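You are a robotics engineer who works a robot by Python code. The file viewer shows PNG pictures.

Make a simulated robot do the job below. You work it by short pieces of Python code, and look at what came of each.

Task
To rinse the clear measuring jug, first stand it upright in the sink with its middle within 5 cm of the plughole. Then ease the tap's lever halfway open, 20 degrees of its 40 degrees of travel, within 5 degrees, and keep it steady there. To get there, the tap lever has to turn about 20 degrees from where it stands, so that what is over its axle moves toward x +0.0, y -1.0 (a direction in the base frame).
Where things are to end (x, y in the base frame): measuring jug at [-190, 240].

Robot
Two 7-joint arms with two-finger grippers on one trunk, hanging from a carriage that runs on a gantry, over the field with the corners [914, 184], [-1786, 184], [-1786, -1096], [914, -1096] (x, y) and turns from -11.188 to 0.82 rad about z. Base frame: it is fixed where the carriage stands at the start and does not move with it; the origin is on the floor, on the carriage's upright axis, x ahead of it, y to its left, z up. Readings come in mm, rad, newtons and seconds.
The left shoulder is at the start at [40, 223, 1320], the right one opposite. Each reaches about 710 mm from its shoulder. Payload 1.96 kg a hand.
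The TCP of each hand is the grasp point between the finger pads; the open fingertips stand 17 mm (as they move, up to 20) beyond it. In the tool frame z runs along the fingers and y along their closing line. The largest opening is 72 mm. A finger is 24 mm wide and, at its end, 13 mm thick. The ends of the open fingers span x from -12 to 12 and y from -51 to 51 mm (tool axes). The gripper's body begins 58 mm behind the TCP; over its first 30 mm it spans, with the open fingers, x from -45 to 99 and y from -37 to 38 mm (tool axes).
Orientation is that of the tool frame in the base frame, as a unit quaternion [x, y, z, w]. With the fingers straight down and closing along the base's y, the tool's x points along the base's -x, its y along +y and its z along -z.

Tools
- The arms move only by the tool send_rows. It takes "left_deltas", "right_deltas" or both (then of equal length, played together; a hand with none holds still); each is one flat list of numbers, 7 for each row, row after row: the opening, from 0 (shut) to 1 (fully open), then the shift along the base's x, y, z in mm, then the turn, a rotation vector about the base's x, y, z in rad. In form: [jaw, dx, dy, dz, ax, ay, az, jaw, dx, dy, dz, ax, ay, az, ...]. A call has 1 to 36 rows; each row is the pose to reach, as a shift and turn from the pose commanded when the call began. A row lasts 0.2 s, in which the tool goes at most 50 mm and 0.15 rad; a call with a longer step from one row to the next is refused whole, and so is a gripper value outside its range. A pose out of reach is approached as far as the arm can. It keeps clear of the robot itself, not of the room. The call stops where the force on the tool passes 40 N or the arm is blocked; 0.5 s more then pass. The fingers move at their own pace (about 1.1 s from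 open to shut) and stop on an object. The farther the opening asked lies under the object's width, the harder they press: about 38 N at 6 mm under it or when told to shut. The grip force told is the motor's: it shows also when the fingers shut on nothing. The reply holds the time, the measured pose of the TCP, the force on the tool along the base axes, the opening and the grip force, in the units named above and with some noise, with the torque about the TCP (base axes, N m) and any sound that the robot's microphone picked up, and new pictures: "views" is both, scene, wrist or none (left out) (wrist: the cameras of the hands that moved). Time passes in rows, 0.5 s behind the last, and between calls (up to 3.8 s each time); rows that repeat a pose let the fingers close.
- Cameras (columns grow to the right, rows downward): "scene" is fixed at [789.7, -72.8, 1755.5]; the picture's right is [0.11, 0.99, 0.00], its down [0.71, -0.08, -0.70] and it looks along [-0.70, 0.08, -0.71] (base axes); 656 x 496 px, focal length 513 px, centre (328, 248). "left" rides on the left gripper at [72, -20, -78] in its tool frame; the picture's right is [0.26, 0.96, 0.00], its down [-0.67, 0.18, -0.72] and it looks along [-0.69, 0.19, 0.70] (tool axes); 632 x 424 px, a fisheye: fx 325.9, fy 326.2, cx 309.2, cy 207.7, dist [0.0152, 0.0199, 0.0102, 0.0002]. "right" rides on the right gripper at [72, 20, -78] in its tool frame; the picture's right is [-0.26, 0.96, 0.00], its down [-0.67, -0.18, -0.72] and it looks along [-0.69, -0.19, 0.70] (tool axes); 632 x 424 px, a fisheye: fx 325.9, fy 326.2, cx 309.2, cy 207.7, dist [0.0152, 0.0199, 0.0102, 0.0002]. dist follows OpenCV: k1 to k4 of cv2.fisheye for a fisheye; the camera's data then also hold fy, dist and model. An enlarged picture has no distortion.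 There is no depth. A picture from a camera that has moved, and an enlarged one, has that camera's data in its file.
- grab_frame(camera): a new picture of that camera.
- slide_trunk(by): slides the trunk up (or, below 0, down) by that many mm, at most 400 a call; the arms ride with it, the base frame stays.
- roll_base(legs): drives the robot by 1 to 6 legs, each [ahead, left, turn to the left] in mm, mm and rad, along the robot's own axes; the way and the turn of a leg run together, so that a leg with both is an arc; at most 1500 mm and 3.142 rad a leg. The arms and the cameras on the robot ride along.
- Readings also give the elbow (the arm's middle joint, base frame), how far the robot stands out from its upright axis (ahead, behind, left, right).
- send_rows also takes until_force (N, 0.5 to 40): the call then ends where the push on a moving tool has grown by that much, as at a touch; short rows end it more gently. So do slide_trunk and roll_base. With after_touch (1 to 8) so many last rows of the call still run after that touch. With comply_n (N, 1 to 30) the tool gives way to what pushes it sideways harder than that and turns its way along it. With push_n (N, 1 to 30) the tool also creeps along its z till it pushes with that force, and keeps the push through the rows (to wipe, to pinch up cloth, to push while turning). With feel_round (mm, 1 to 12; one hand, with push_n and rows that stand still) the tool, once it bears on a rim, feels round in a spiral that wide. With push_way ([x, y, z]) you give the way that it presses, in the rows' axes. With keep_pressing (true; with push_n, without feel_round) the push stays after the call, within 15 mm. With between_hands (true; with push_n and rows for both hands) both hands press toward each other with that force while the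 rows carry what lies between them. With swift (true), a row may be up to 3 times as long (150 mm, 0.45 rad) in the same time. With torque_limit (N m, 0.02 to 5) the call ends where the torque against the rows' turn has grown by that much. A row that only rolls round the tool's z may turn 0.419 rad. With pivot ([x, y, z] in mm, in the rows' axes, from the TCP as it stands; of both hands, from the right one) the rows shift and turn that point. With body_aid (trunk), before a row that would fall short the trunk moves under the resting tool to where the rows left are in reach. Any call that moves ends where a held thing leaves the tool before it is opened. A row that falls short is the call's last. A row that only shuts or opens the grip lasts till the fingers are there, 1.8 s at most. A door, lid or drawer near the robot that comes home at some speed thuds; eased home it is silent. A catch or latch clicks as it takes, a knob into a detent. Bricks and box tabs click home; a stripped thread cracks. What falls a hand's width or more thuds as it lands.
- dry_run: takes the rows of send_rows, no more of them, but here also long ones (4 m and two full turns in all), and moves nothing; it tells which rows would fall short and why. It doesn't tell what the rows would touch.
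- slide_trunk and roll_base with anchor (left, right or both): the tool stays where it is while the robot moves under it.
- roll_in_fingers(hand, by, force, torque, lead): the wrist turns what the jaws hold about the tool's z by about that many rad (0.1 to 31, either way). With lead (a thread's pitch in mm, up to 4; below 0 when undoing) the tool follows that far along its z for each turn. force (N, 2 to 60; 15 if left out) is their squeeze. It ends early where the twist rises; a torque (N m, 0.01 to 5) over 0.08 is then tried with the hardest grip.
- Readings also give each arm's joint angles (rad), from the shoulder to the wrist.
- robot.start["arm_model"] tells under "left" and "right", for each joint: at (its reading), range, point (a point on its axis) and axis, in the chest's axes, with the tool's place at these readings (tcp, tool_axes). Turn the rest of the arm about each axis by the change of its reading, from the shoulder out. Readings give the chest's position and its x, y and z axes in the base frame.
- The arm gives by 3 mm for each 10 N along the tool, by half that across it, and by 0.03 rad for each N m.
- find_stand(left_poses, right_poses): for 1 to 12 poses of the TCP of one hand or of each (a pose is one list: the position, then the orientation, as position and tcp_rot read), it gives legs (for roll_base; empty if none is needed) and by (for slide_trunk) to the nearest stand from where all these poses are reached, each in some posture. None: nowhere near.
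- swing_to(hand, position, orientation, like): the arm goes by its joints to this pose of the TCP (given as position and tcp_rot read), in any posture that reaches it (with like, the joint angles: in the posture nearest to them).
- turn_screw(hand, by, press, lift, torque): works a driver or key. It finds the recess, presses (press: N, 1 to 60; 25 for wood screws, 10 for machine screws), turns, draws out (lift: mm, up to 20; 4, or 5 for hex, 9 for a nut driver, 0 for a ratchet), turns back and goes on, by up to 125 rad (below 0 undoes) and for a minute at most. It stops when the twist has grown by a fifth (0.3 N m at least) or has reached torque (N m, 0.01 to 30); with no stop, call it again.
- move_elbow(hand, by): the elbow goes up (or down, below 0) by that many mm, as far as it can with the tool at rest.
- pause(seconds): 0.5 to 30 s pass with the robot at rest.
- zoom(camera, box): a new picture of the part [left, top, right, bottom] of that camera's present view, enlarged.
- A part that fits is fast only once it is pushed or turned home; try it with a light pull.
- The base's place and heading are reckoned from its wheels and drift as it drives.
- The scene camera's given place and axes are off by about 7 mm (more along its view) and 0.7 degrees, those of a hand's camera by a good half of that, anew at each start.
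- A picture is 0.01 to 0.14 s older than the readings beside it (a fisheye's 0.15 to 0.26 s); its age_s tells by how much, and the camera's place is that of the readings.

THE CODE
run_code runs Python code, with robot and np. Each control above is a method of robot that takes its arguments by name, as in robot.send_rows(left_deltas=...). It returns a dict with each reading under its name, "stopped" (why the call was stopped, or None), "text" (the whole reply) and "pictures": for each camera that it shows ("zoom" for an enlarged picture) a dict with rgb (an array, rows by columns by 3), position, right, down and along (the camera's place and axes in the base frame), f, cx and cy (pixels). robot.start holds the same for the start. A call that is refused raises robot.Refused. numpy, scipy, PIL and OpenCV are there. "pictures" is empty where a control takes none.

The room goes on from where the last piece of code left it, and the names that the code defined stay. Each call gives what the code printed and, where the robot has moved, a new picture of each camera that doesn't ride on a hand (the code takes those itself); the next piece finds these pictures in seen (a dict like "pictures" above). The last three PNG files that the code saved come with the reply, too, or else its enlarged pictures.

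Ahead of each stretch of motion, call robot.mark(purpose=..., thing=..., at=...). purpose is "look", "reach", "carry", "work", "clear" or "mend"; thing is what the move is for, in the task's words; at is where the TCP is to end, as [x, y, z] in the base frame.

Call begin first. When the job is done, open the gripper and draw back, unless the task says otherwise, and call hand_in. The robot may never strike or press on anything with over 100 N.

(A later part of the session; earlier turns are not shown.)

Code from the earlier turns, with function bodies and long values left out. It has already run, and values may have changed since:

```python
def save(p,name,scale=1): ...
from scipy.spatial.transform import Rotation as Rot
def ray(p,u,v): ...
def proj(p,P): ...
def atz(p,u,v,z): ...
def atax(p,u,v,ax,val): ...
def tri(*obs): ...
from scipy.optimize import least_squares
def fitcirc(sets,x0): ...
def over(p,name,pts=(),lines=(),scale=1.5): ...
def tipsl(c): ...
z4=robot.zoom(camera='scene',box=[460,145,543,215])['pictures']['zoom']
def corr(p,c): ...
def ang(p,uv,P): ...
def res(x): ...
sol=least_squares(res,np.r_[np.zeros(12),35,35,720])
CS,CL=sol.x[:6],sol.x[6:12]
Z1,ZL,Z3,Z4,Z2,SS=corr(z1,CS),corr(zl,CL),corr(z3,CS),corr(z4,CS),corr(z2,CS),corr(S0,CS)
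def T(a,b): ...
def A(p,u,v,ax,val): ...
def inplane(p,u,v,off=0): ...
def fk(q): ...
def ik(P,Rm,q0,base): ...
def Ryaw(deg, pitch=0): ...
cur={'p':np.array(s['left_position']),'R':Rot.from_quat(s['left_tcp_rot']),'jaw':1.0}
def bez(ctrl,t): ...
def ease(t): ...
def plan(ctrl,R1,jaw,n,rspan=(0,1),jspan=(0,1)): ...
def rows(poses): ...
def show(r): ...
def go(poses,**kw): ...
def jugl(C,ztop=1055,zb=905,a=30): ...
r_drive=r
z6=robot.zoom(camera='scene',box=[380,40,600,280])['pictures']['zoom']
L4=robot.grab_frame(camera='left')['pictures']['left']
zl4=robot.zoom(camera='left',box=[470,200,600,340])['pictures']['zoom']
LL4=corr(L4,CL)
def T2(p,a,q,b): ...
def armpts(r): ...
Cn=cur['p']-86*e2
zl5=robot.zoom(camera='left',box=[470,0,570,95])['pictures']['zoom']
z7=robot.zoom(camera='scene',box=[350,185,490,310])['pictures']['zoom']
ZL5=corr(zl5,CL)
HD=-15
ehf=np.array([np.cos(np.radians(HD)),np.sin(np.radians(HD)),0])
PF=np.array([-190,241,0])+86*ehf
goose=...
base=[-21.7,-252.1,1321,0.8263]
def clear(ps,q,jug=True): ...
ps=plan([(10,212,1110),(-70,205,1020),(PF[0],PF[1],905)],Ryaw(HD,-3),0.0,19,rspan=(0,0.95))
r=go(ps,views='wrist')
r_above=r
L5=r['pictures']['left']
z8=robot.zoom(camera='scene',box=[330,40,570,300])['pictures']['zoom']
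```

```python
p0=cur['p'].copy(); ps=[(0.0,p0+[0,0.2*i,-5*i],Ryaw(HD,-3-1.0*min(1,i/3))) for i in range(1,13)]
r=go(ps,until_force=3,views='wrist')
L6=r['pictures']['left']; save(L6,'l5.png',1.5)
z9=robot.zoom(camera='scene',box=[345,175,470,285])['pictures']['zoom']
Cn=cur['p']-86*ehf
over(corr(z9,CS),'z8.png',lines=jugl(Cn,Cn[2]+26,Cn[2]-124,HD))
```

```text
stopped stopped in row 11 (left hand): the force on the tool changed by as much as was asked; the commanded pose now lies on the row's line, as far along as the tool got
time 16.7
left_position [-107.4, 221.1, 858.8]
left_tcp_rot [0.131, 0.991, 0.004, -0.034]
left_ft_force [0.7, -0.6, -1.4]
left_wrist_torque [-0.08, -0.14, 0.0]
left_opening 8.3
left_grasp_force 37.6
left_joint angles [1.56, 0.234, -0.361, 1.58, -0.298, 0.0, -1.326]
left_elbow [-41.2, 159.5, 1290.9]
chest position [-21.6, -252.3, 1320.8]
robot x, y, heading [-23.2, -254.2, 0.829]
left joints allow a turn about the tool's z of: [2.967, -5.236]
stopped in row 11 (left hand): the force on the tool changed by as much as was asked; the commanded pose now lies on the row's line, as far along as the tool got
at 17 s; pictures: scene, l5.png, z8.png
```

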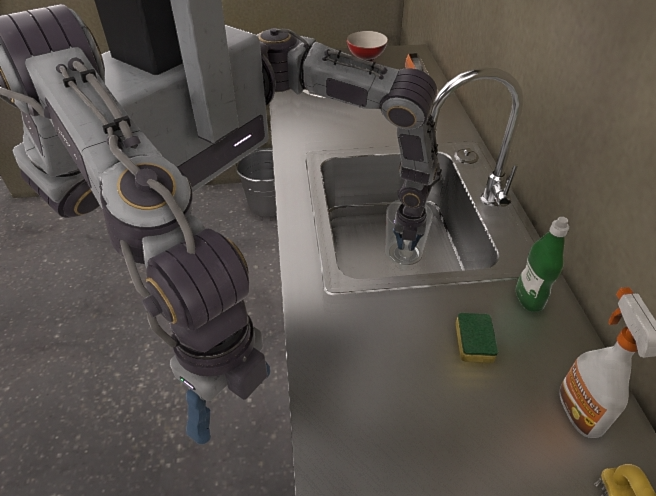

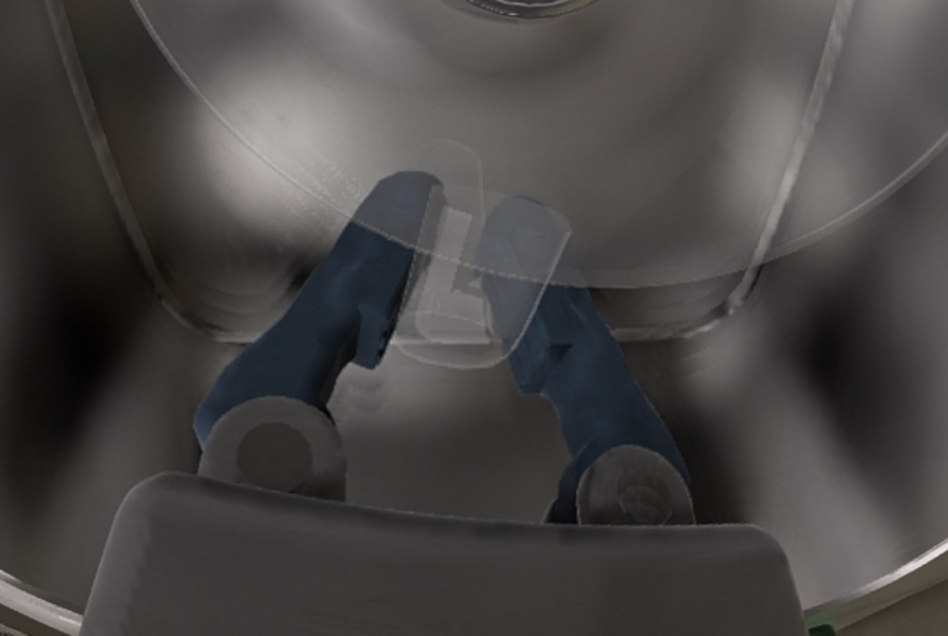

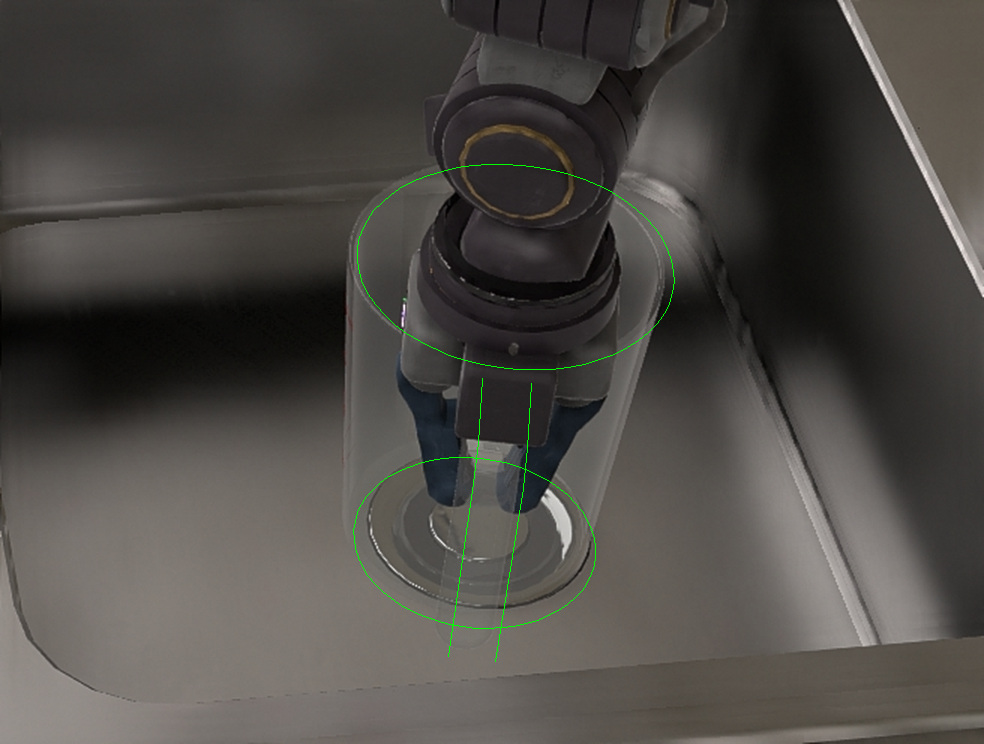

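```python
ZL4=corr(zl4,CL)
LT=T2(Z4,(648,212),ZL4,(325,694)); LR=T2(Z4,(537,522),ZL4,(176,364)); HE=T2(Z4,(535,603),ZL4,(121,323)); RD=T2(Z4,(445,576),ZL4,(187,287)); CO=T2(Z4,(461,305),ZL4,(417,428))
print(LT,LR,HE,RD,CO,sep='\n')
u=LT[0]-LR[0];u/=np.linalg.norm(u);print(u)
GL=LT[0]-18*u
RG=Rot.from_euler('y',np.arcsin(u[0]))*Ryaw(120,48)
PRE=GL+RG.apply([0,0,-55]); print(GL,PRE)
def plan2(ctrl,R1,jaw,n,rstart=0,ramp=0.2,start=None):
    j0,p0,R0_=start or (cur['jaw'],cur['p'],cur['R'])
    ctrl=[p0]+list(ctrl)
    def trap(t):
        t=np.clip(t,0,1);vm=1/(1-ramp)
        return vm*t*t/(2*ramp) if t<ramp else (1-vm*(1-t)**2/(2*ramp) if t>1-ramp else vm*(t-ramp/2))
    ts=np.linspace(0,1,200);pp=np.array([bez(ctrl,t) for t in ts]);L=np.r_[0,np.cumsum(np.linalg.norm(np.diff(pp,axis=0),axis=1))]
    rv=(R1*R0_.inv()).as_rotvec()
    return [(j0+(jaw-j0)*i/n,bez(ctrl,np.interp(trap(i/n)*L[-1],L,ts)),Rot.from_rotvec(rv*trap((i-rstart)/(n-rstart)))*R0_) for i in range(1,n+1)]
Pset=cur['p']+[0,0,-3]; Rset=Ryaw(HD,-2.5)
Pup=Pset+20*ehf+[0,0,70]
psB=plan2([Pup+[15,0,50],PRE+RG.apply([0,0,-60])+[0,-50,-20]],RG,0.55,22,start=(0.55,Pup,Rset))
clear(psB,np.array(r['left_joint angles']),jug=False)
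```

```text
(array([-122.435,  450.069, 1068.094]), array([0.2, 0.2]))
(array([-133.424,  452.929,  974.561]), array([0.8, 0.8]))
(array([-121.627,  451.258,  961.444]), array([0.2, 0.2]))
(array([-133.045,  434.424,  960.962]), array([0.8, 0.8]))
(array([-190.313,  450.715,  994.623]), array([0., 0.]))
[ 0.117 -0.03   0.993]
[-124.534  450.615 1050.225] [ -99.945  415.218 1084.393]
[-88. 216. 927.] arm 119 cam 97 [ 1.82  0.17 -0.42  1.83 -0.32 -0.01 -1.34] 0.0
[-87. 216. 931.] arm 118 cam 96 [ 1.84  0.17 -0.42  1.85 -0.31  0.02 -1.31] 0.0
[-85. 217. 938.] arm 118 cam 95 [ 1.87  0.18 -0.41  1.89 -0.3   0.06 -1.26] 0.0
[-83. 220. 947.] arm 119 cam 96 [ 1.91  0.19 -0.4   1.94 -0.28  0.12 -1.18] 0.0
[-81. 224. 958.] arm 119 cam 99 [ 1.96  0.19 -0.4   1.99 -0.25  0.18 -1.08] 0.0
[-80. 229. 968.] arm 120 cam 103 [ 2.    0.2  -0.39  2.03 -0.22  0.25 -0.97] 0.0
[-78. 234. 979.] arm 121 cam 108 [ 2.04  0.2  -0.38  2.07 -0.17  0.31 -0.84] 0.0
[-77. 240. 989.] arm 122 cam 114 [ 2.07  0.19 -0.36  2.1  -0.12  0.37 -0.71] 0.0
[ -76.  247. 1000.] arm 123 cam 120 [ 2.1   0.18 -0.34  2.13 -0.05  0.41 -0.55] 0.0
[ -76.  253. 1010.] arm 124 cam 127 [ 2.12  0.16 -0.32  2.15  0.02  0.45 -0.39] 0.0
[ -75.  260. 1019.] arm 125 cam 133 [ 2.14  0.14 -0.29  2.16  0.11  0.47 -0.21] 0.0
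[ -75.  267. 1029.] arm 126 cam 139 [ 2.15  0.11 -0.26  2.16  0.2   0.47 -0.02] 0.0
[ -74.  274. 1039.] arm 128 cam 146 [ 2.16  0.09 -0.23  2.16  0.3   0.46  0.16] 0.0
[ -74.  282. 1048.] arm 130 cam 153 [ 2.17  0.06 -0.2   2.14  0.39  0.43  0.34] 0.0
[ -74.  289. 1058.] arm 132 cam 160 [ 2.17  0.04 -0.18  2.12  0.47  0.38  0.51] 0.0
[ -73.  297. 1067.] arm 136 cam 167 [ 2.17  0.02 -0.15  2.09  0.55  0.32  0.66] 0.0
[ -73.  305. 1076.] arm 140 cam 175 [ 2.17  0.01 -0.13  2.05  0.62  0.25  0.79] 0.0
[ -73.  312. 1085.] arm 145 cam 184 [ 2.17  0.   -0.12  2.    0.68  0.18  0.91] 0.0
[ -73.  319. 1092.] arm 149 cam 191 [ 2.16 -0.   -0.11  1.96  0.72  0.11  0.99] 0.0
[ -73.  323. 1098.] arm 152 cam 196 [ 2.16 -0.   -0.1   1.93  0.75  0.06  1.05] 0.0
[ -73.  326. 1101.] arm 154 cam 199 [ 2.16 -0.   -0.1   1.9   0.77  0.04  1.08] 0.0
[ -73.  327. 1102.] arm 154 cam 200 [ 2.16 -0.   -0.1   1.9   0.77  0.03  1.08] 0.0
at 17 s; pictures: none, as the robot has not moved
```

```python
robot.mark(purpose='clear',thing='measuring jug',at=[float(a) for a in Pup])
ps=[(0.0,Pset,Rset),(0.55,Pset,Rset)]+[(0.55,Pset+(Pup-Pset)*t,Rset) for t in (0.08,0.3,0.6,0.87,1)]
r=go(ps,views='wrist')
L7=r['pictures']['left']; over(corr(L7,CL),'l5.png',lines=jugl([-191,241],883,733,HD))
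z9=robot.zoom(camera='scene',box=[345,175,470,285])['pictures']['zoom']
save(z9,'z8.png',1.5)
```

```text
stopped None
time 19.2
left_position [-87.2, 213.4, 925.9]
left_tcp_rot [0.131, 0.991, 0.005, -0.021]
left_ft_force [-0.2, 0.0, 0.7]
left_wrist_torque [0.01, 0.0, 0.01]
left_opening 39.2
left_grasp_force 0.0
left_joint angles [1.819, 0.166, -0.421, 1.831, -0.326, -0.007, -1.356]
left_elbow [-24.1, 151.0, 1359.9]
chest position [-21.7, -252.3, 1321.0]
robot x, y, heading [-23.2, -254.2, 0.829]
left joints allow a turn about the tool's z of: [2.094, -4.887]
at 19 s; pictures: scene, l5.png, z8.png
```

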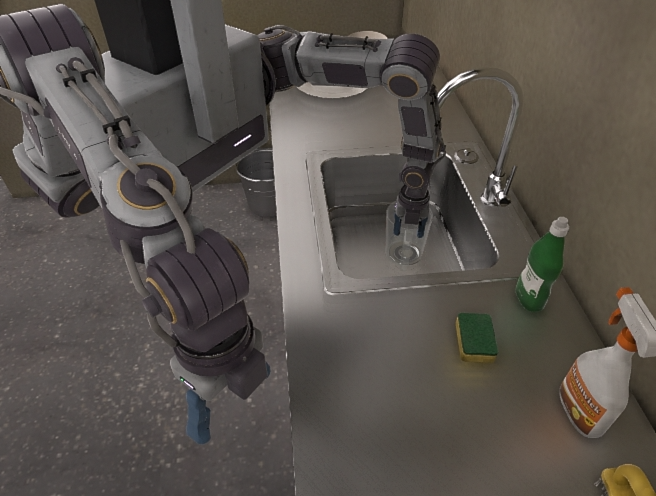

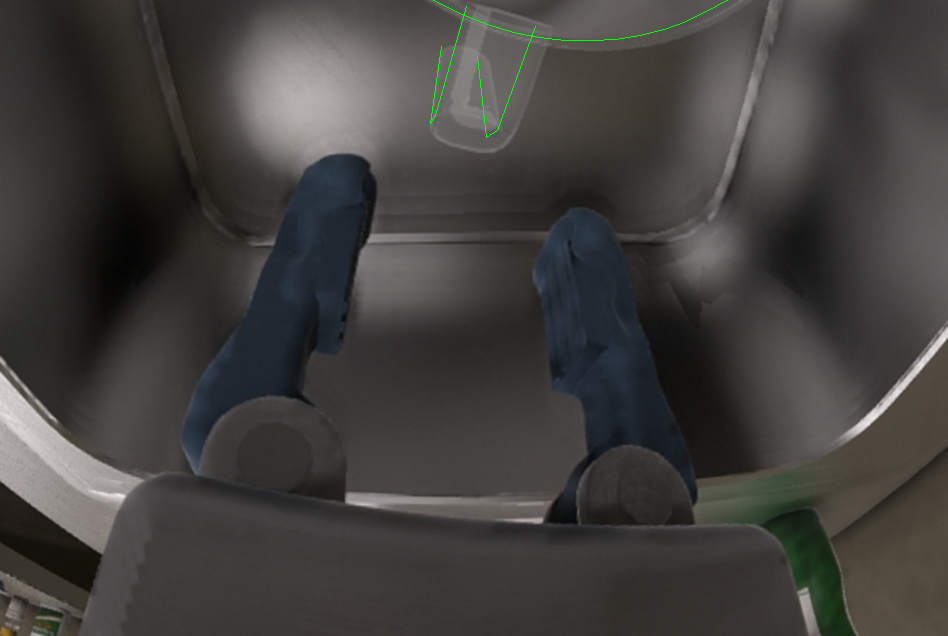

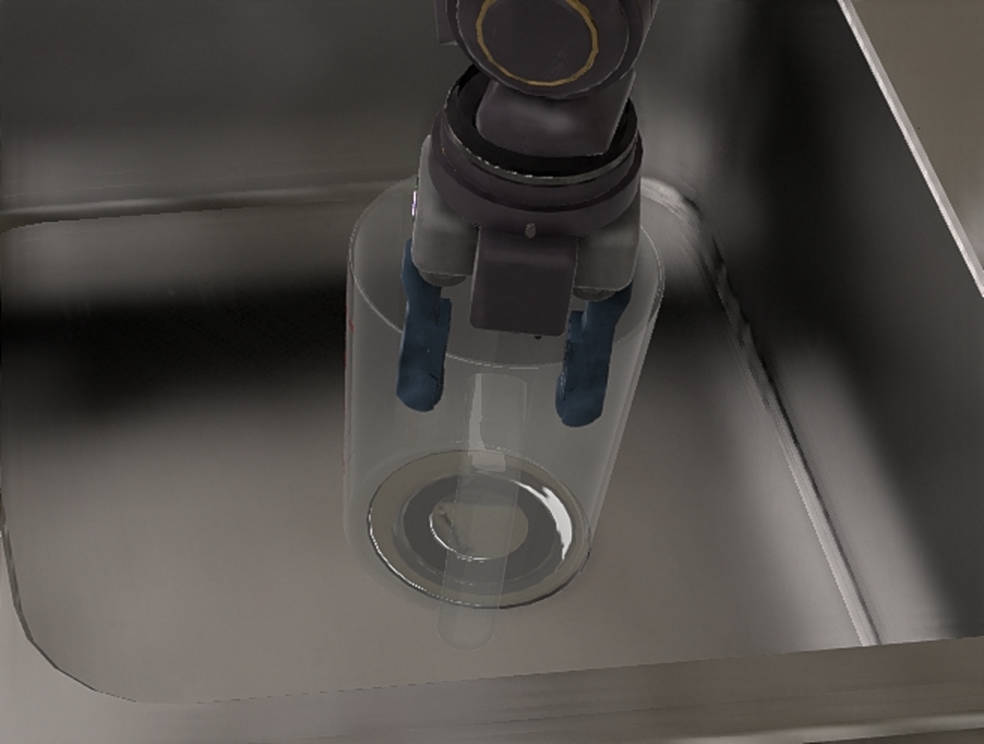

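```python
psB=plan2([Pup+[15,0,70],PRE+RG.apply([0,0,-50])+[0,-50,-15],PRE],RG,0.55,22)
clear(psB[::2],np.array(r['left_joint angles']),jug=False)
d=robot.dry_run(left_deltas=rows(psB))['text']; print(d)
if d.startswith('every row'):
    robot.mark(purpose='reach',thing='tap lever',at=[float(a) for a in GL])
    r=go(psB,views='wrist'); r_pre=r
    L8=r['pictures']['left']; over(corr(L8,CL),'l8.png',pts=[LT[0],LR[0],HE[0],RD[0],CO[0],GL,r['left_position']])
    z10=robot.zoom(camera='scene',box=[340,60,580,290])['pictures']['zoom']; over(corr(z10,CS),'z10.png',pts=armpts(r))
```

```text
[-88. 216. 928.] arm 118 cam 96 [ 1.82  0.17 -0.42  1.83 -0.32 -0.01 -1.34] 0.0
[-85. 218. 942.] arm 118 cam 92 [ 1.89  0.18 -0.42  1.9  -0.31  0.05 -1.26] 0.0
[-82. 227. 968.] arm 117 cam 89 [ 1.99  0.19 -0.42  2.   -0.26  0.16 -1.09] 0.0
[-80. 244. 995.] arm 116 cam 92 [ 2.09  0.19 -0.42  2.07 -0.2   0.26 -0.86] 0.0
[ -79.  265. 1019.] arm 115 cam 98 [ 2.17  0.18 -0.4   2.11 -0.1   0.33 -0.6 ] 0.0
[ -80.  288. 1040.] arm 117 cam 105 [ 2.21  0.16 -0.37  2.1   0.04  0.36 -0.3 ] 0.0
[ -82.  314. 1059.] arm 122 cam 114 [ 2.22  0.14 -0.33  2.05  0.19  0.35  0.02] 0.0
[ -86.  342. 1073.] arm 132 cam 128 [ 2.2   0.13 -0.29  1.96  0.35  0.28  0.31] 0.0
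[ -90.  372. 1083.] arm 147 cam 150 [ 2.14  0.14 -0.25  1.81  0.5   0.18  0.55] 0.0
[ -96.  400. 1086.] arm 154 cam 175 [ 2.06  0.16 -0.22  1.63  0.61  0.06  0.73] 0.0
[ -99.  414. 1085.] arm 145 cam 190 [ 2.    0.18 -0.21  1.52  0.66 -0.01  0.81] 0.0
every row is in reach
stopped None
time 23.9
left_position [-97.5, 413.0, 1083.6]
left_tcp_rot [0.77, -0.468, -0.397, -0.175]
left_ft_force [-0.1, -1.1, 0.1]
left_wrist_torque [-0.03, 0.0, 0.03]
left_opening 39.2
left_grasp_force 0.2
left_joint angles [1.993, 0.169, -0.22, 1.506, 0.66, -0.023, 0.831]
left_elbow [-27.8, 143.7, 1402.5]
chest position [-21.7, -252.3, 1321.0]
robot x, y, heading [-23.2, -254.2, 0.829]
left joints allow a turn about the tool's z of: [5.236, -2.618]
at 24 s; pictures: scene, l8.png, z10.png
```

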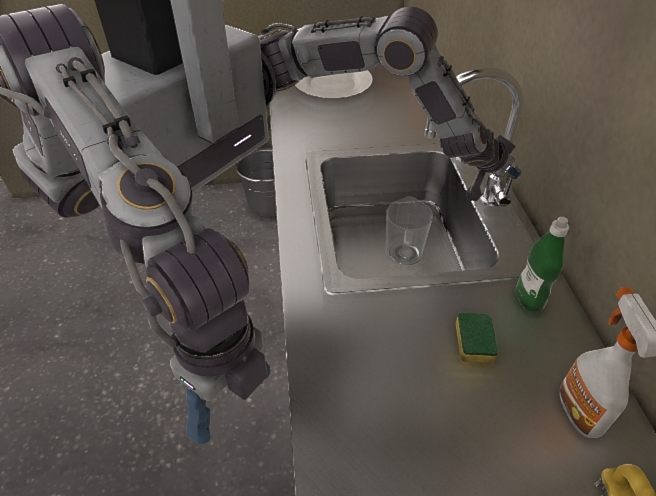

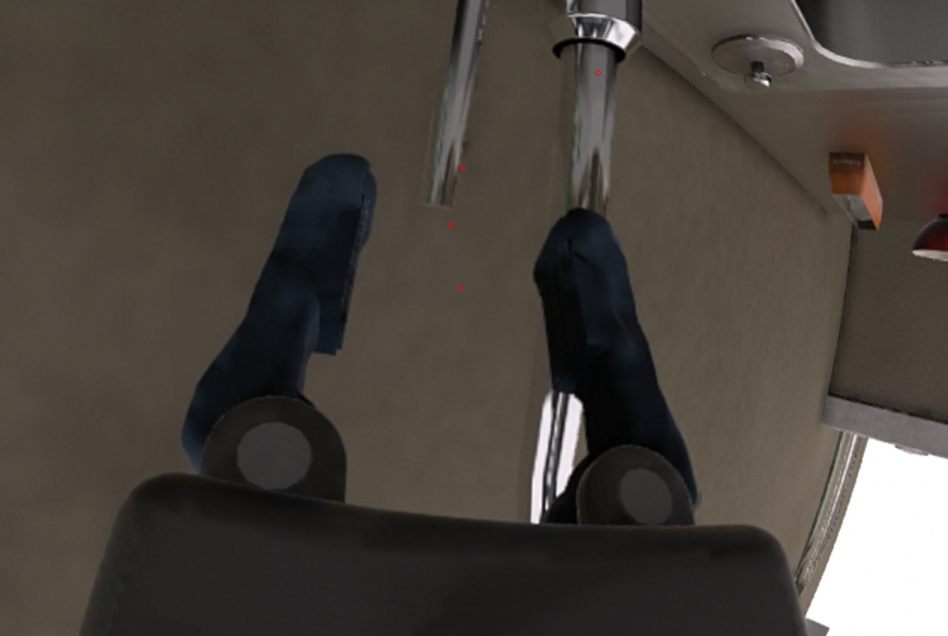

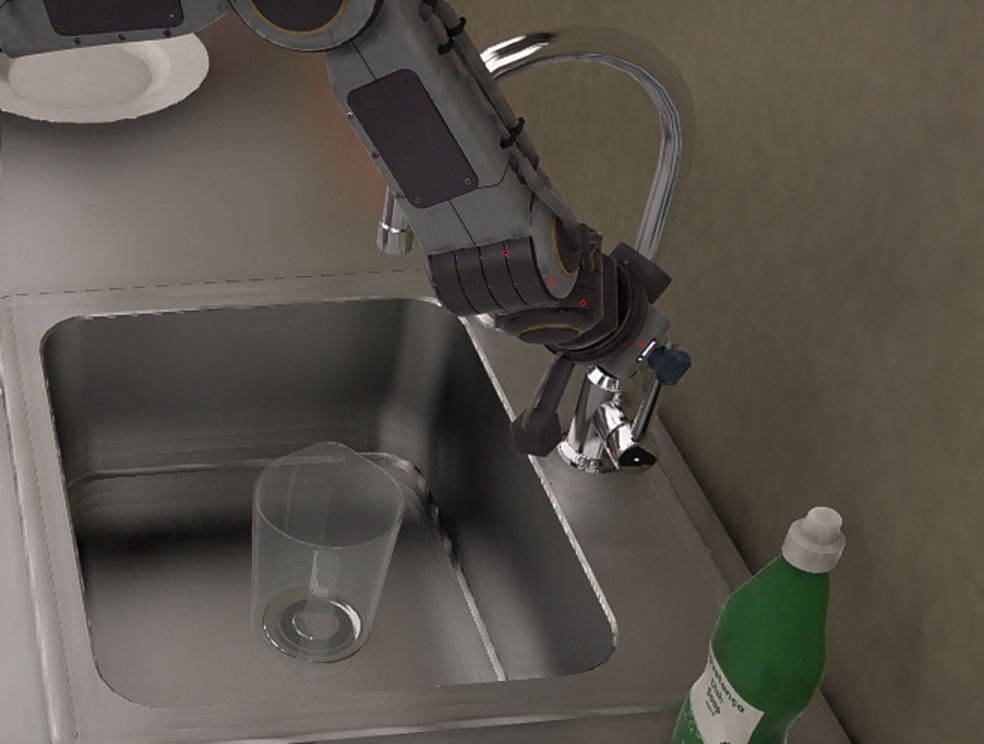

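```python
L9=robot.grab_frame(camera='left')['pictures']['left']; save(L9,'l9.png',1.5)
zl9=robot.zoom(camera='left',box=[200,0,460,260])['pictures']['zoom']
im=np.clip((np.asarray(zl9['rgb'])/255.)**0.6*255,0,255); save({'rgb':im},'zl9.png',1.5)
z11=robot.zoom(camera='scene',box=[460,130,550,215])['pictures']['zoom']; save(z11,'z11.png',1.5)
print(L9['position'],L8['position'],L9['along'],L8['along'])
```

```text
[ -27.9  331.4 1074.8] [ -27.9  331.4 1074.8] [-0.644  0.756  0.119] [-0.644  0.756  0.119]
at 24 s; pictures: l9.png, zl9.png, z11.png
```

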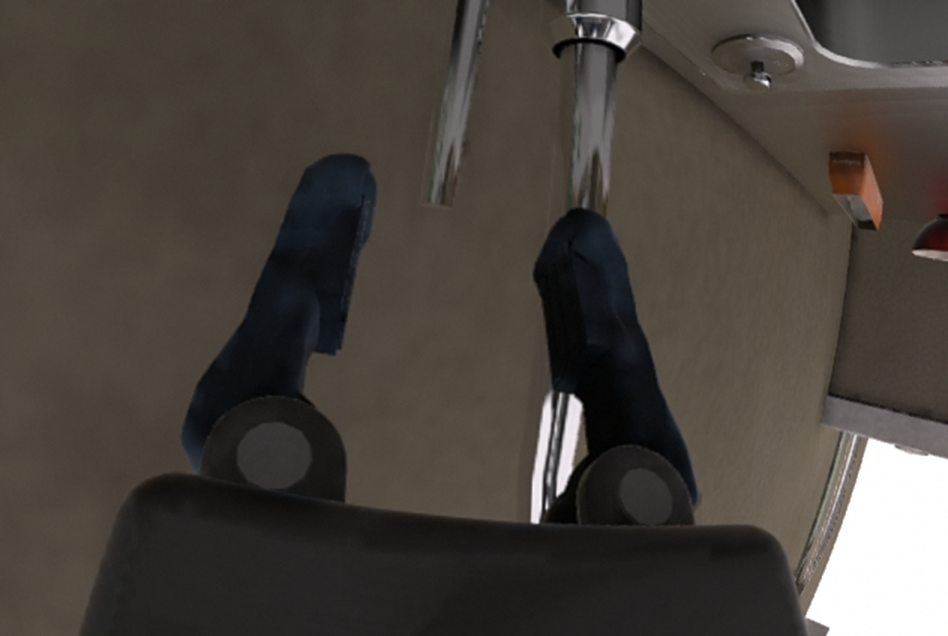

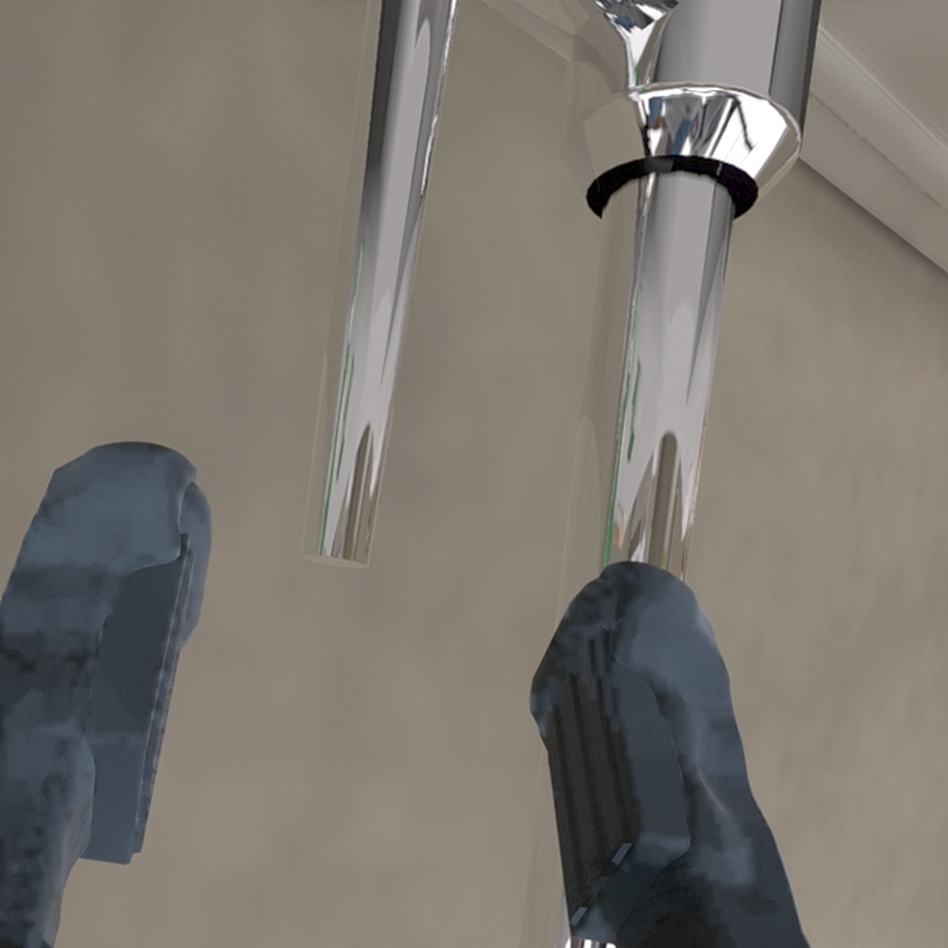

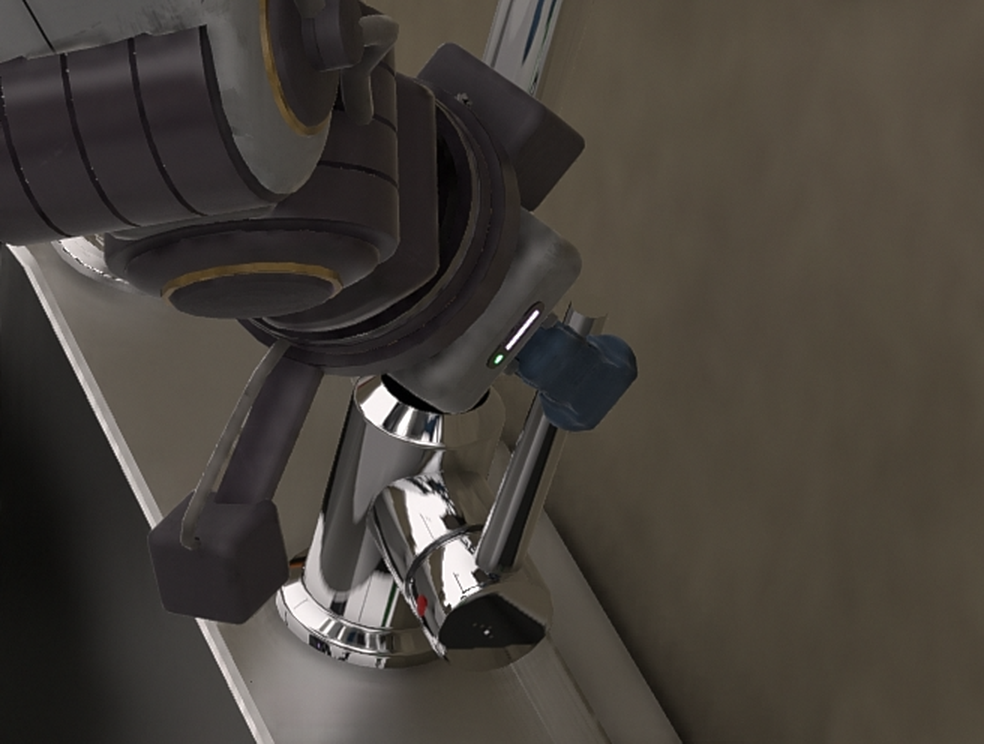

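```python
def drift(p,d):
    q=dict(p);Rz=Rot.from_euler('z',d[2],degrees=True);c=np.array([-22,-252,0.])
    q['position']=Rz.apply(np.array(p['position'])-c)+c+[d[0],d[1],0]
    for k in('right','down','along'): q[k]=Rz.apply(p[k])
    return q
def undrift(P,d):
    c=np.array([-22,-252,0.]);return Rot.from_euler('z',-d[2],degrees=True).apply(P-c-[d[0],d[1],0])+c
def dodrift(P,d):
    c=np.array([-22,-252,0.]);return Rot.from_euler('z',d[2],degrees=True).apply(P-c)+c+[d[0],d[1],0]
Rt=Rot.from_quat(r_pre['left_tcp_rot']);Pt=np.array(r_pre['left_position'])
def j6(r):
    Rb=np.array(r['chest axes']).T;q=np.array(r['left_joint angles']);q2=q.copy();q2[5]+=.01
    ax=Rb@Rot.from_matrix(fk(q2)[1]@fk(q)[1].T).as_rotvec()/.01
    return np.array(r['left_position'])+Rot.from_quat(r['left_tcp_rot']).apply([0,0,-173]),ax*np.sign(ax[0])
J6a,J6b=j6(r_drive),j6(r_above)
names=['top','root','hub','red','collar','knob']
def res2(x):
    r_=list(res(x[:15]));cs,cl=x[:6],x[6:12];d=x[15:18];P=x[18:36].reshape(6,3);F=x[36:42].reshape(2,3)
    S4=corr(z4,cs);H4=drift(corr(zl4,cl),d);H9=drift(corr(zl9,cl),d);F9=corr(L9,cl);F4=drift(corr(L4,cl),d)
    obs=[(0,S4,(648,212),.7),(0,H4,(325,694),2),(0,H9,(336,561),3),(1,S4,(537,522),1.5),(1,H4,(176,364),5),(2,S4,(535,603),1),(2,H4,(121,323),2),(3,S4,(445,576),.7),(3,H4,(187,287),2),(4,S4,(461,303),1),(4,H4,(417,430),3),(4,H9,(671,203),4),(5,S4,(135,52),2),(5,F4,(912,347),6),(5,drift(F9,d),(759,80),6)]
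    for i,p,uv,w in obs: r_+=list(ang(p,uv,P[i])/w)
    r_+=list(ang(drift(corr(zl5,cl),d),(405,527),np.array([-190,240,x[14]]))/5)
    r_.append((x[14]-733)/4)
    for f,a,b in[(F[0],(274,455),(645,497)),(F[1],(340,351),(556,390))]:
        r_+=list(ang(F9,a,Pt+Rt.apply(f*[1,-1,1]))/6)+list(ang(F9,b,Pt+Rt.apply(f))/6)
    r_+=list(ang(corr(z6,cs),(396,389),dodrift(J6a[0]+x[13]*J6a[1],d))/1.5)+list(ang(corr(z8,cs),(388,411),dodrift(J6b[0]+x[13]*J6b[1],d))/1.5)
    return np.array(r_)
x0=np.r_[sol.x,0,0,0,LT[0],LR[0],HE[0],RD[0],CO[0],-410,457,918,10,20,-55,-8,19,-15]
so2=least_squares(res2,x0);print(so2.x[:18]);print(np.round(so2.fun,1));print(so2.x[36:])
D=so2.x[15:18];PW=so2.x[18:36].reshape(6,3);PB=undrift(PW,D)
for n,a,b in zip(names,PW,PB):print(n,a,b,Rt.inv().apply(b-Pt))
```

```text
[ -6.94   -0.667   7.062   0.697  -0.206   0.033   1.403   2.501   7.527
   0.077  -0.218  -0.089  47.427  34.92  734.625   0.853  -1.877   0.294]
[-1.  -0.1  0.7  1.  -0.3  0.   0.5  0.8  1.9  0.2 -0.5 -0.2  0.   0.2
  0.1  0.1  0.3  0.2  0.3  0.5 -0.4  0.3  0.5 -0.5 -0.4  0.2  0.7  0.4
 -0.4 -0.5 -0.2  0.   0.2 -0.2  0.3 -0.  -0.1 -1.  -0.3 -0.1  0.2 -0.2
 -0.2 -0.1  0.1 -0.   0.9 -0.6 -0.2  2.6  0.1  0.  -0.1  0.2  0.2  0.1
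 -0.1 -0.1  0.   0.1  0.  -0.1 -0.1 -0.   0.1 -0.3  0.   0.3  0.2 -0.
 -0.2  0.1  0.  -0.1 -0.1 -0.   0.1  0.2  0.2 -0.1  0.2  0.  -0.3 -0.2
 -0.1  0.2  0.  -0.9 -0.6 -0.1 -0.2 -0.   0.   0.8  0.5 -0.1 -1.  -0.1
  0.4 -0.   0.  -0.1  0.  -0.1  0.1  0.1 -0.1  0.4 -0.1  0.1 -0.4 -0.5
  0.2  0.7  0.2 -0.6 -0.5]
[  8.825  25.69  -48.356  -5.987  21.145 -19.035]
top [-120.429  449.424 1065.133] [-117.676  451.801 1065.133] [-13.237  -3.974  45.416]
root [-130.892  451.963  972.257] [-128.125  454.393  972.257] [ 54.66   -5.771 109.67 ]
hub [-119.33   450.426  959.225] [-116.572  452.797  959.225] [ 68.54  -16.233 111.604]
red [-130.046  433.256  959.065] [-127.375  435.682  959.065] [ 75.954   1.608 105.567]
collar [-186.512  449.489  992.596] [-183.758  452.204  992.596] [ 26.436  45.219 120.48 ]
knob [-393.801  447.575  921.132] [-391.054  451.353  921.132] [ 31.149 216.529 257.265]
at 24 s; pictures: none, as the robot has not moved
```

```python
CS,CL=so2.x[:6],so2.x[6:12]
cur['p']=np.array(r_pre['left_position'])
u=np.array([0.106,0,0.994]); GL=PB[0]+[0,0.4,0]-15*u; AX=np.array([GL[0],452.7,959.1]); print(GL)
robot.mark(purpose='reach',thing='tap lever',at=[float(a) for a in GL])
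ps=plan([GL],RG,0.36,6)
r=go(ps,views='wrist'); r_at=r
L10=r['pictures']['left']; over(corr(L10,CL),'l10.png',pts=[PB[0],PB[4],GL,r['left_position']])
z12=robot.zoom(camera='scene',box=[460,130,550,215])['pictures']['zoom']; save(z12,'z12.png',1.5)
zl10=robot.zoom(camera='left',box=[200,60,420,280])['pictures']['zoom']
def gam(p,g=0.6):
    q=dict(p);q['rgb']=np.clip((np.asarray(p['rgb'])/255.)**g*255,0,255);return q
save(gam(zl10),'zl10.png',1.5)
```

```text
[-119.266  452.201 1050.223]
stopped None
time 25.8
left_position [-122.0, 453.7, 1050.3]
left_tcp_rot [0.768, -0.47, -0.397, -0.176]
left_ft_force [-1.3, -0.4, -0.3]
left_wrist_torque [0.0, -0.02, 0.0]
left_opening 25.3
left_grasp_force 0.0
left_joint angles [1.813, 0.26, -0.258, 1.241, 0.578, -0.063, 0.759]
left_elbow [-45.4, 161.8, 1353.3]
chest position [-21.7, -252.3, 1321.0]
robot x, y, heading [-23.2, -254.2, 0.829]
left joints allow a turn about the tool's z of: [5.411, -4.014]
at 26 s; pictures: scene, l10.png, z12.png, zl10.png
```

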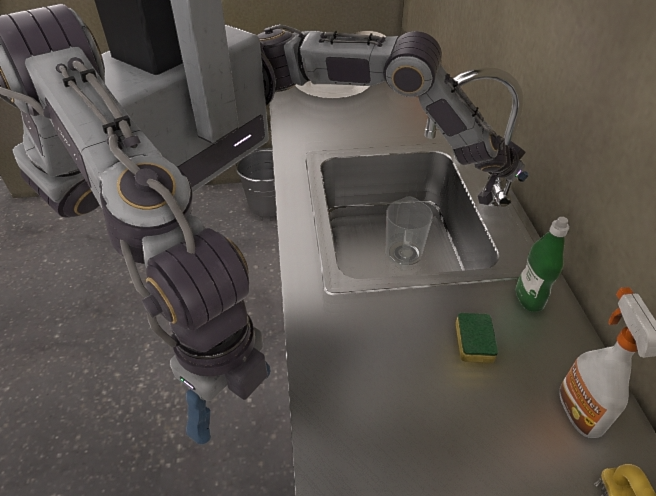

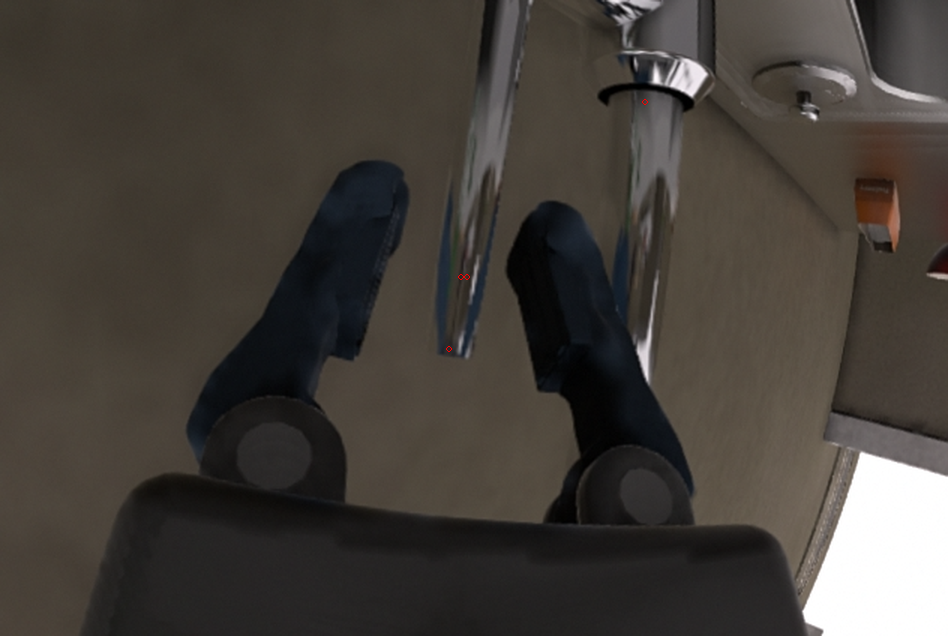

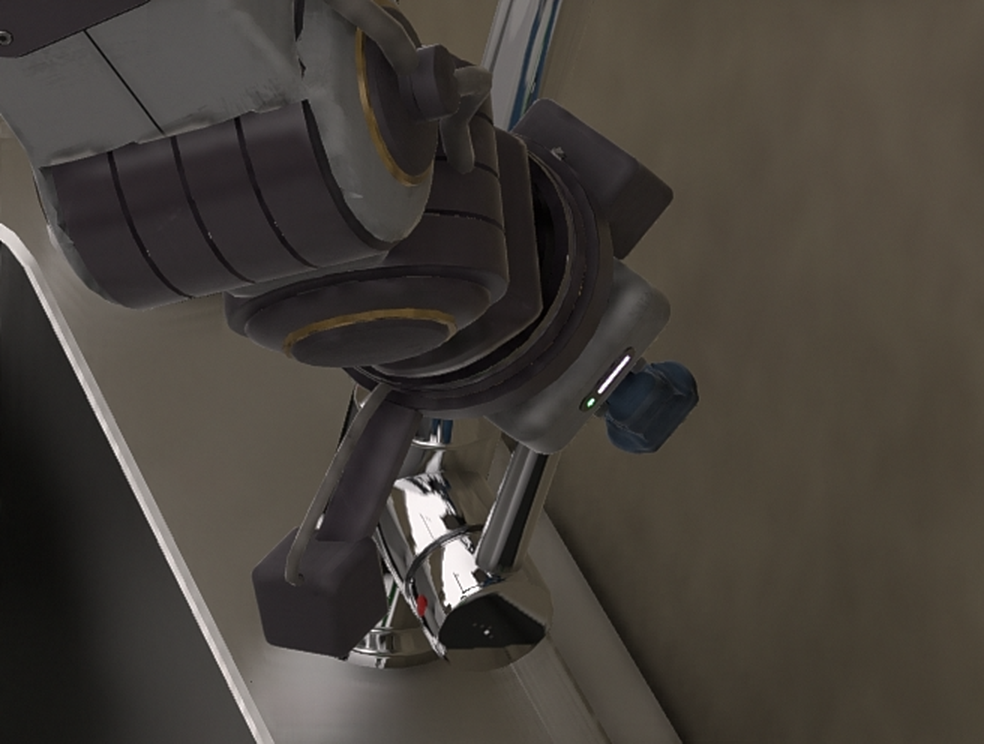

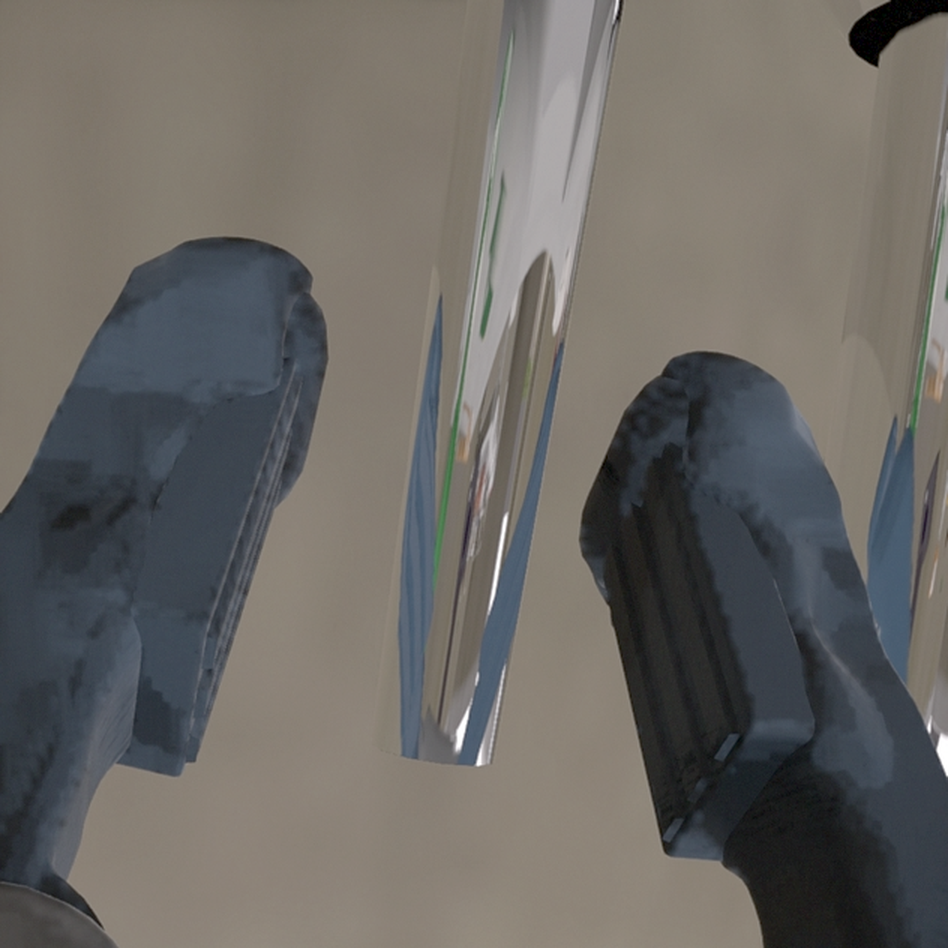

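```python
cur['p']=np.array(r_at['left_position']); P0=cur['p'].copy(); R0g=cur['R']
def arc(deg):
    Rx=Rot.from_euler('x',deg,degrees=True); return AX+Rx.apply(P0-AX),Rx*R0g
robot.mark(purpose='work',thing='tap lever',at=[float(a) for a in arc(20)[0]])
ps=[(0.0,P0,R0g)]+[(0.0,*arc(20*ease(i/10))) for i in range(1,11)]
r=go(ps,views='wrist'); r_turn=r
L11=r['pictures']['left']; save(gam(L11),'l11.png',1.5)
z13=robot.zoom(camera='scene',box=[460,145,543,215])['pictures']['zoom']
AXW=np.array([0,450.4,959.15])
def leverlines(degs): return [[AXW+Rot.from_euler('x',d,degrees=True).apply(P-AXW) for P in (np.array([-131.7,450.4,959.15]),PW[0])] for d in degs]
def reds(degs): return [AXW+Rot.from_euler('x',d,degrees=True).apply(PW[3]-AXW) for d in degs]
over(corr(z13,CS),'z13.png',lines=leverlines([0,15,20,25]),pts=reds([0,15,20,25]))
```

```text
stopped None
time 29.2
left_position [-121.8, 426.0, 1048.4]
left_tcp_rot [0.726, -0.39, -0.474, -0.31]
left_ft_force [-2.9, 6.7, 2.3]
left_wrist_torque [0.15, -0.01, -0.02]
left_opening 5.1
left_grasp_force 36.7
left_joint angles [1.695, 0.168, -0.188, 1.395, 0.888, 0.3, 1.196]
left_elbow [-21.2, 148.5, 1325.2]
chest position [-21.1, -251.0, 1320.0]
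robot x, y, heading [-23.2, -254.2, 0.829]
left joints allow a turn about the tool's z of: [5.76, -5.585]
at 30 s; pictures: scene, l11.png, z13.png
```

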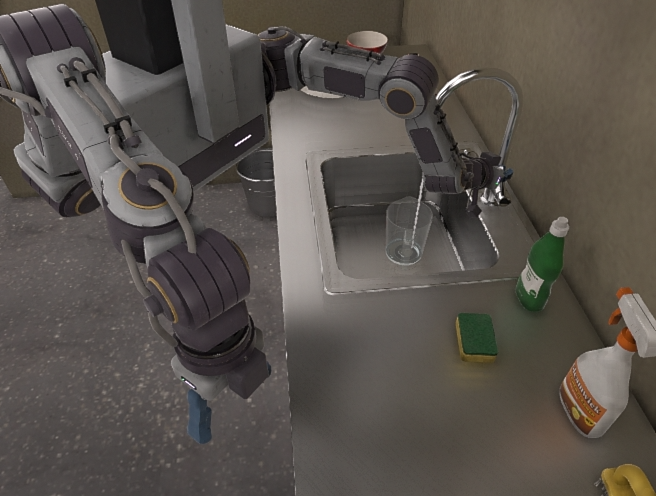

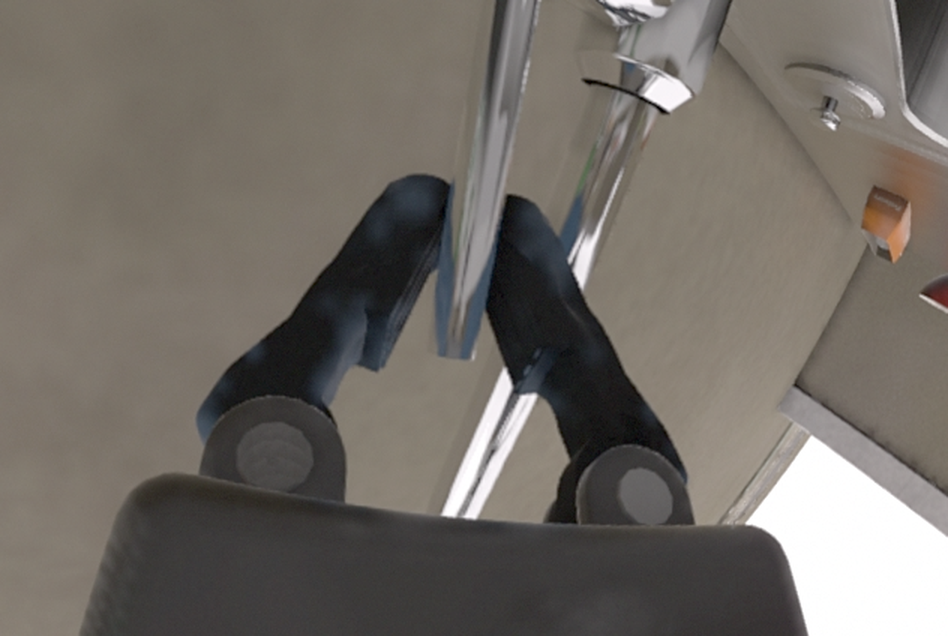

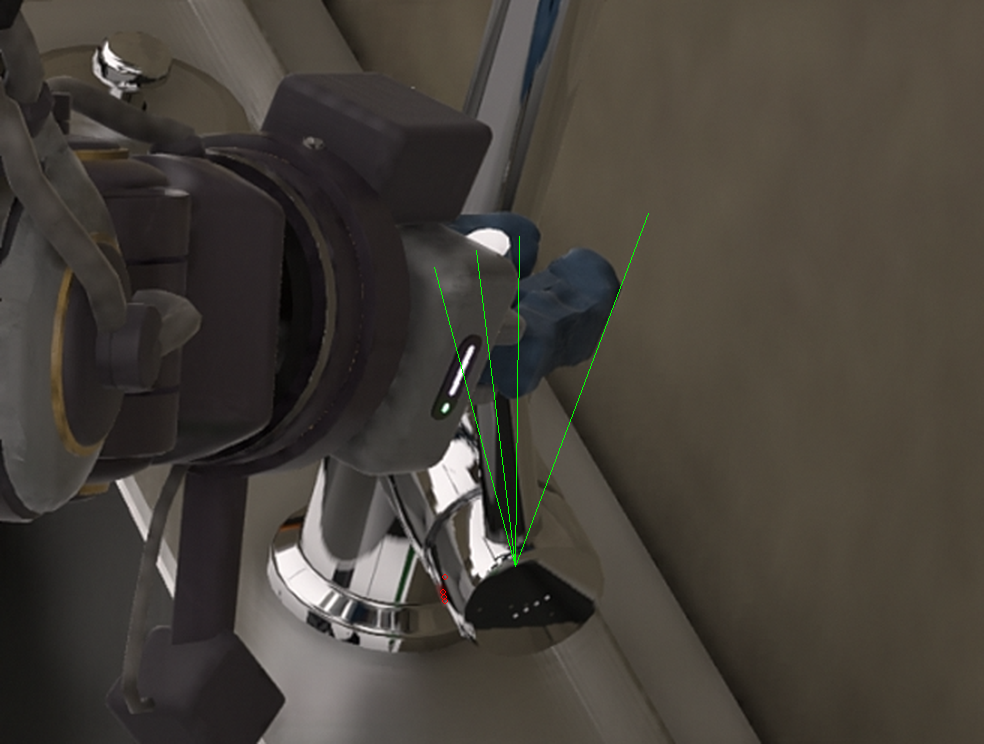

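```python
Rn=cur['R'];Pn=cur['p'].copy()
END=Pn+Rn.apply([0,0,-120])+[15,0,25]
robot.mark(purpose='clear',thing='tap lever',at=[float(a) for a in END])
back=plan([Pn+Rn.apply([0,0,-80]),END],Rn,0.45,9)
ps=[(0.45,Pn,Rn)]+[(0.45+0.55*max(0,(i-3)/5),p,R) for i,(j,p,R) in enumerate(back)]
d=robot.dry_run(left_deltas=rows(ps))['text']; print(d,END)
clear(ps[::3],np.array(r['left_joint angles']),jug=False)
if d.startswith('every row'):
    r=go(ps,views='wrist')
    L12=r['pictures']['left']; over(gam(drift(corr(L12,CL),D)),'l12.png',lines=leverlines([0,15,20,25]))
    z14=robot.zoom(camera='scene',box=[460,145,543,215])['pictures']['zoom']
    over(corr(z14,CS),'z14.png',lines=leverlines([0,15,20,25]))
    z15=robot.zoom(camera='scene',box=[330,130,520,300])['pictures']['zoom']; save(z15,'z15.png',1.5)
```

```text
every row is in reach [ -53.351  324.378 1113.78 ]
[-122.  422. 1045.] arm 127 cam 190 [ 1.69  0.17 -0.19  1.4   0.89  0.3   1.2 ] 0.0
[-106.  395. 1059.] arm 150 cam 200 [ 1.77  0.11 -0.14  1.55  0.97  0.31  1.28] 0.0
[ -72.  345. 1093.] arm 158 cam 209 [ 1.91 -0.02 -0.03  1.78  1.12  0.24  1.41] 0.0
[ -53.  324. 1114.] arm 171 cam 222 [ 1.99 -0.07  0.04  1.86  1.17  0.18  1.44] 0.0
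stopped None
time 33.8
left_position [-53.4, 323.9, 1114.2]
left_tcp_rot [0.726, -0.391, -0.475, -0.305]
left_ft_force [0.8, -0.3, 0.3]
left_wrist_torque [0.02, 0.0, 0.02]
left_opening 71.9
left_grasp_force 0.1
left_joint angles [1.998, -0.066, 0.047, 1.859, 1.178, 0.173, 1.428]
left_elbow [21.1, 96.4, 1406.0]
chest position [-21.1, -251.5, 1319.8]
robot x, y, heading [-23.2, -254.2, 0.829]
left joints allow a turn about the tool's z of: [4.538, -1.571]
at 34 s; pictures: scene, l12.png, z14.png, z15.png
```

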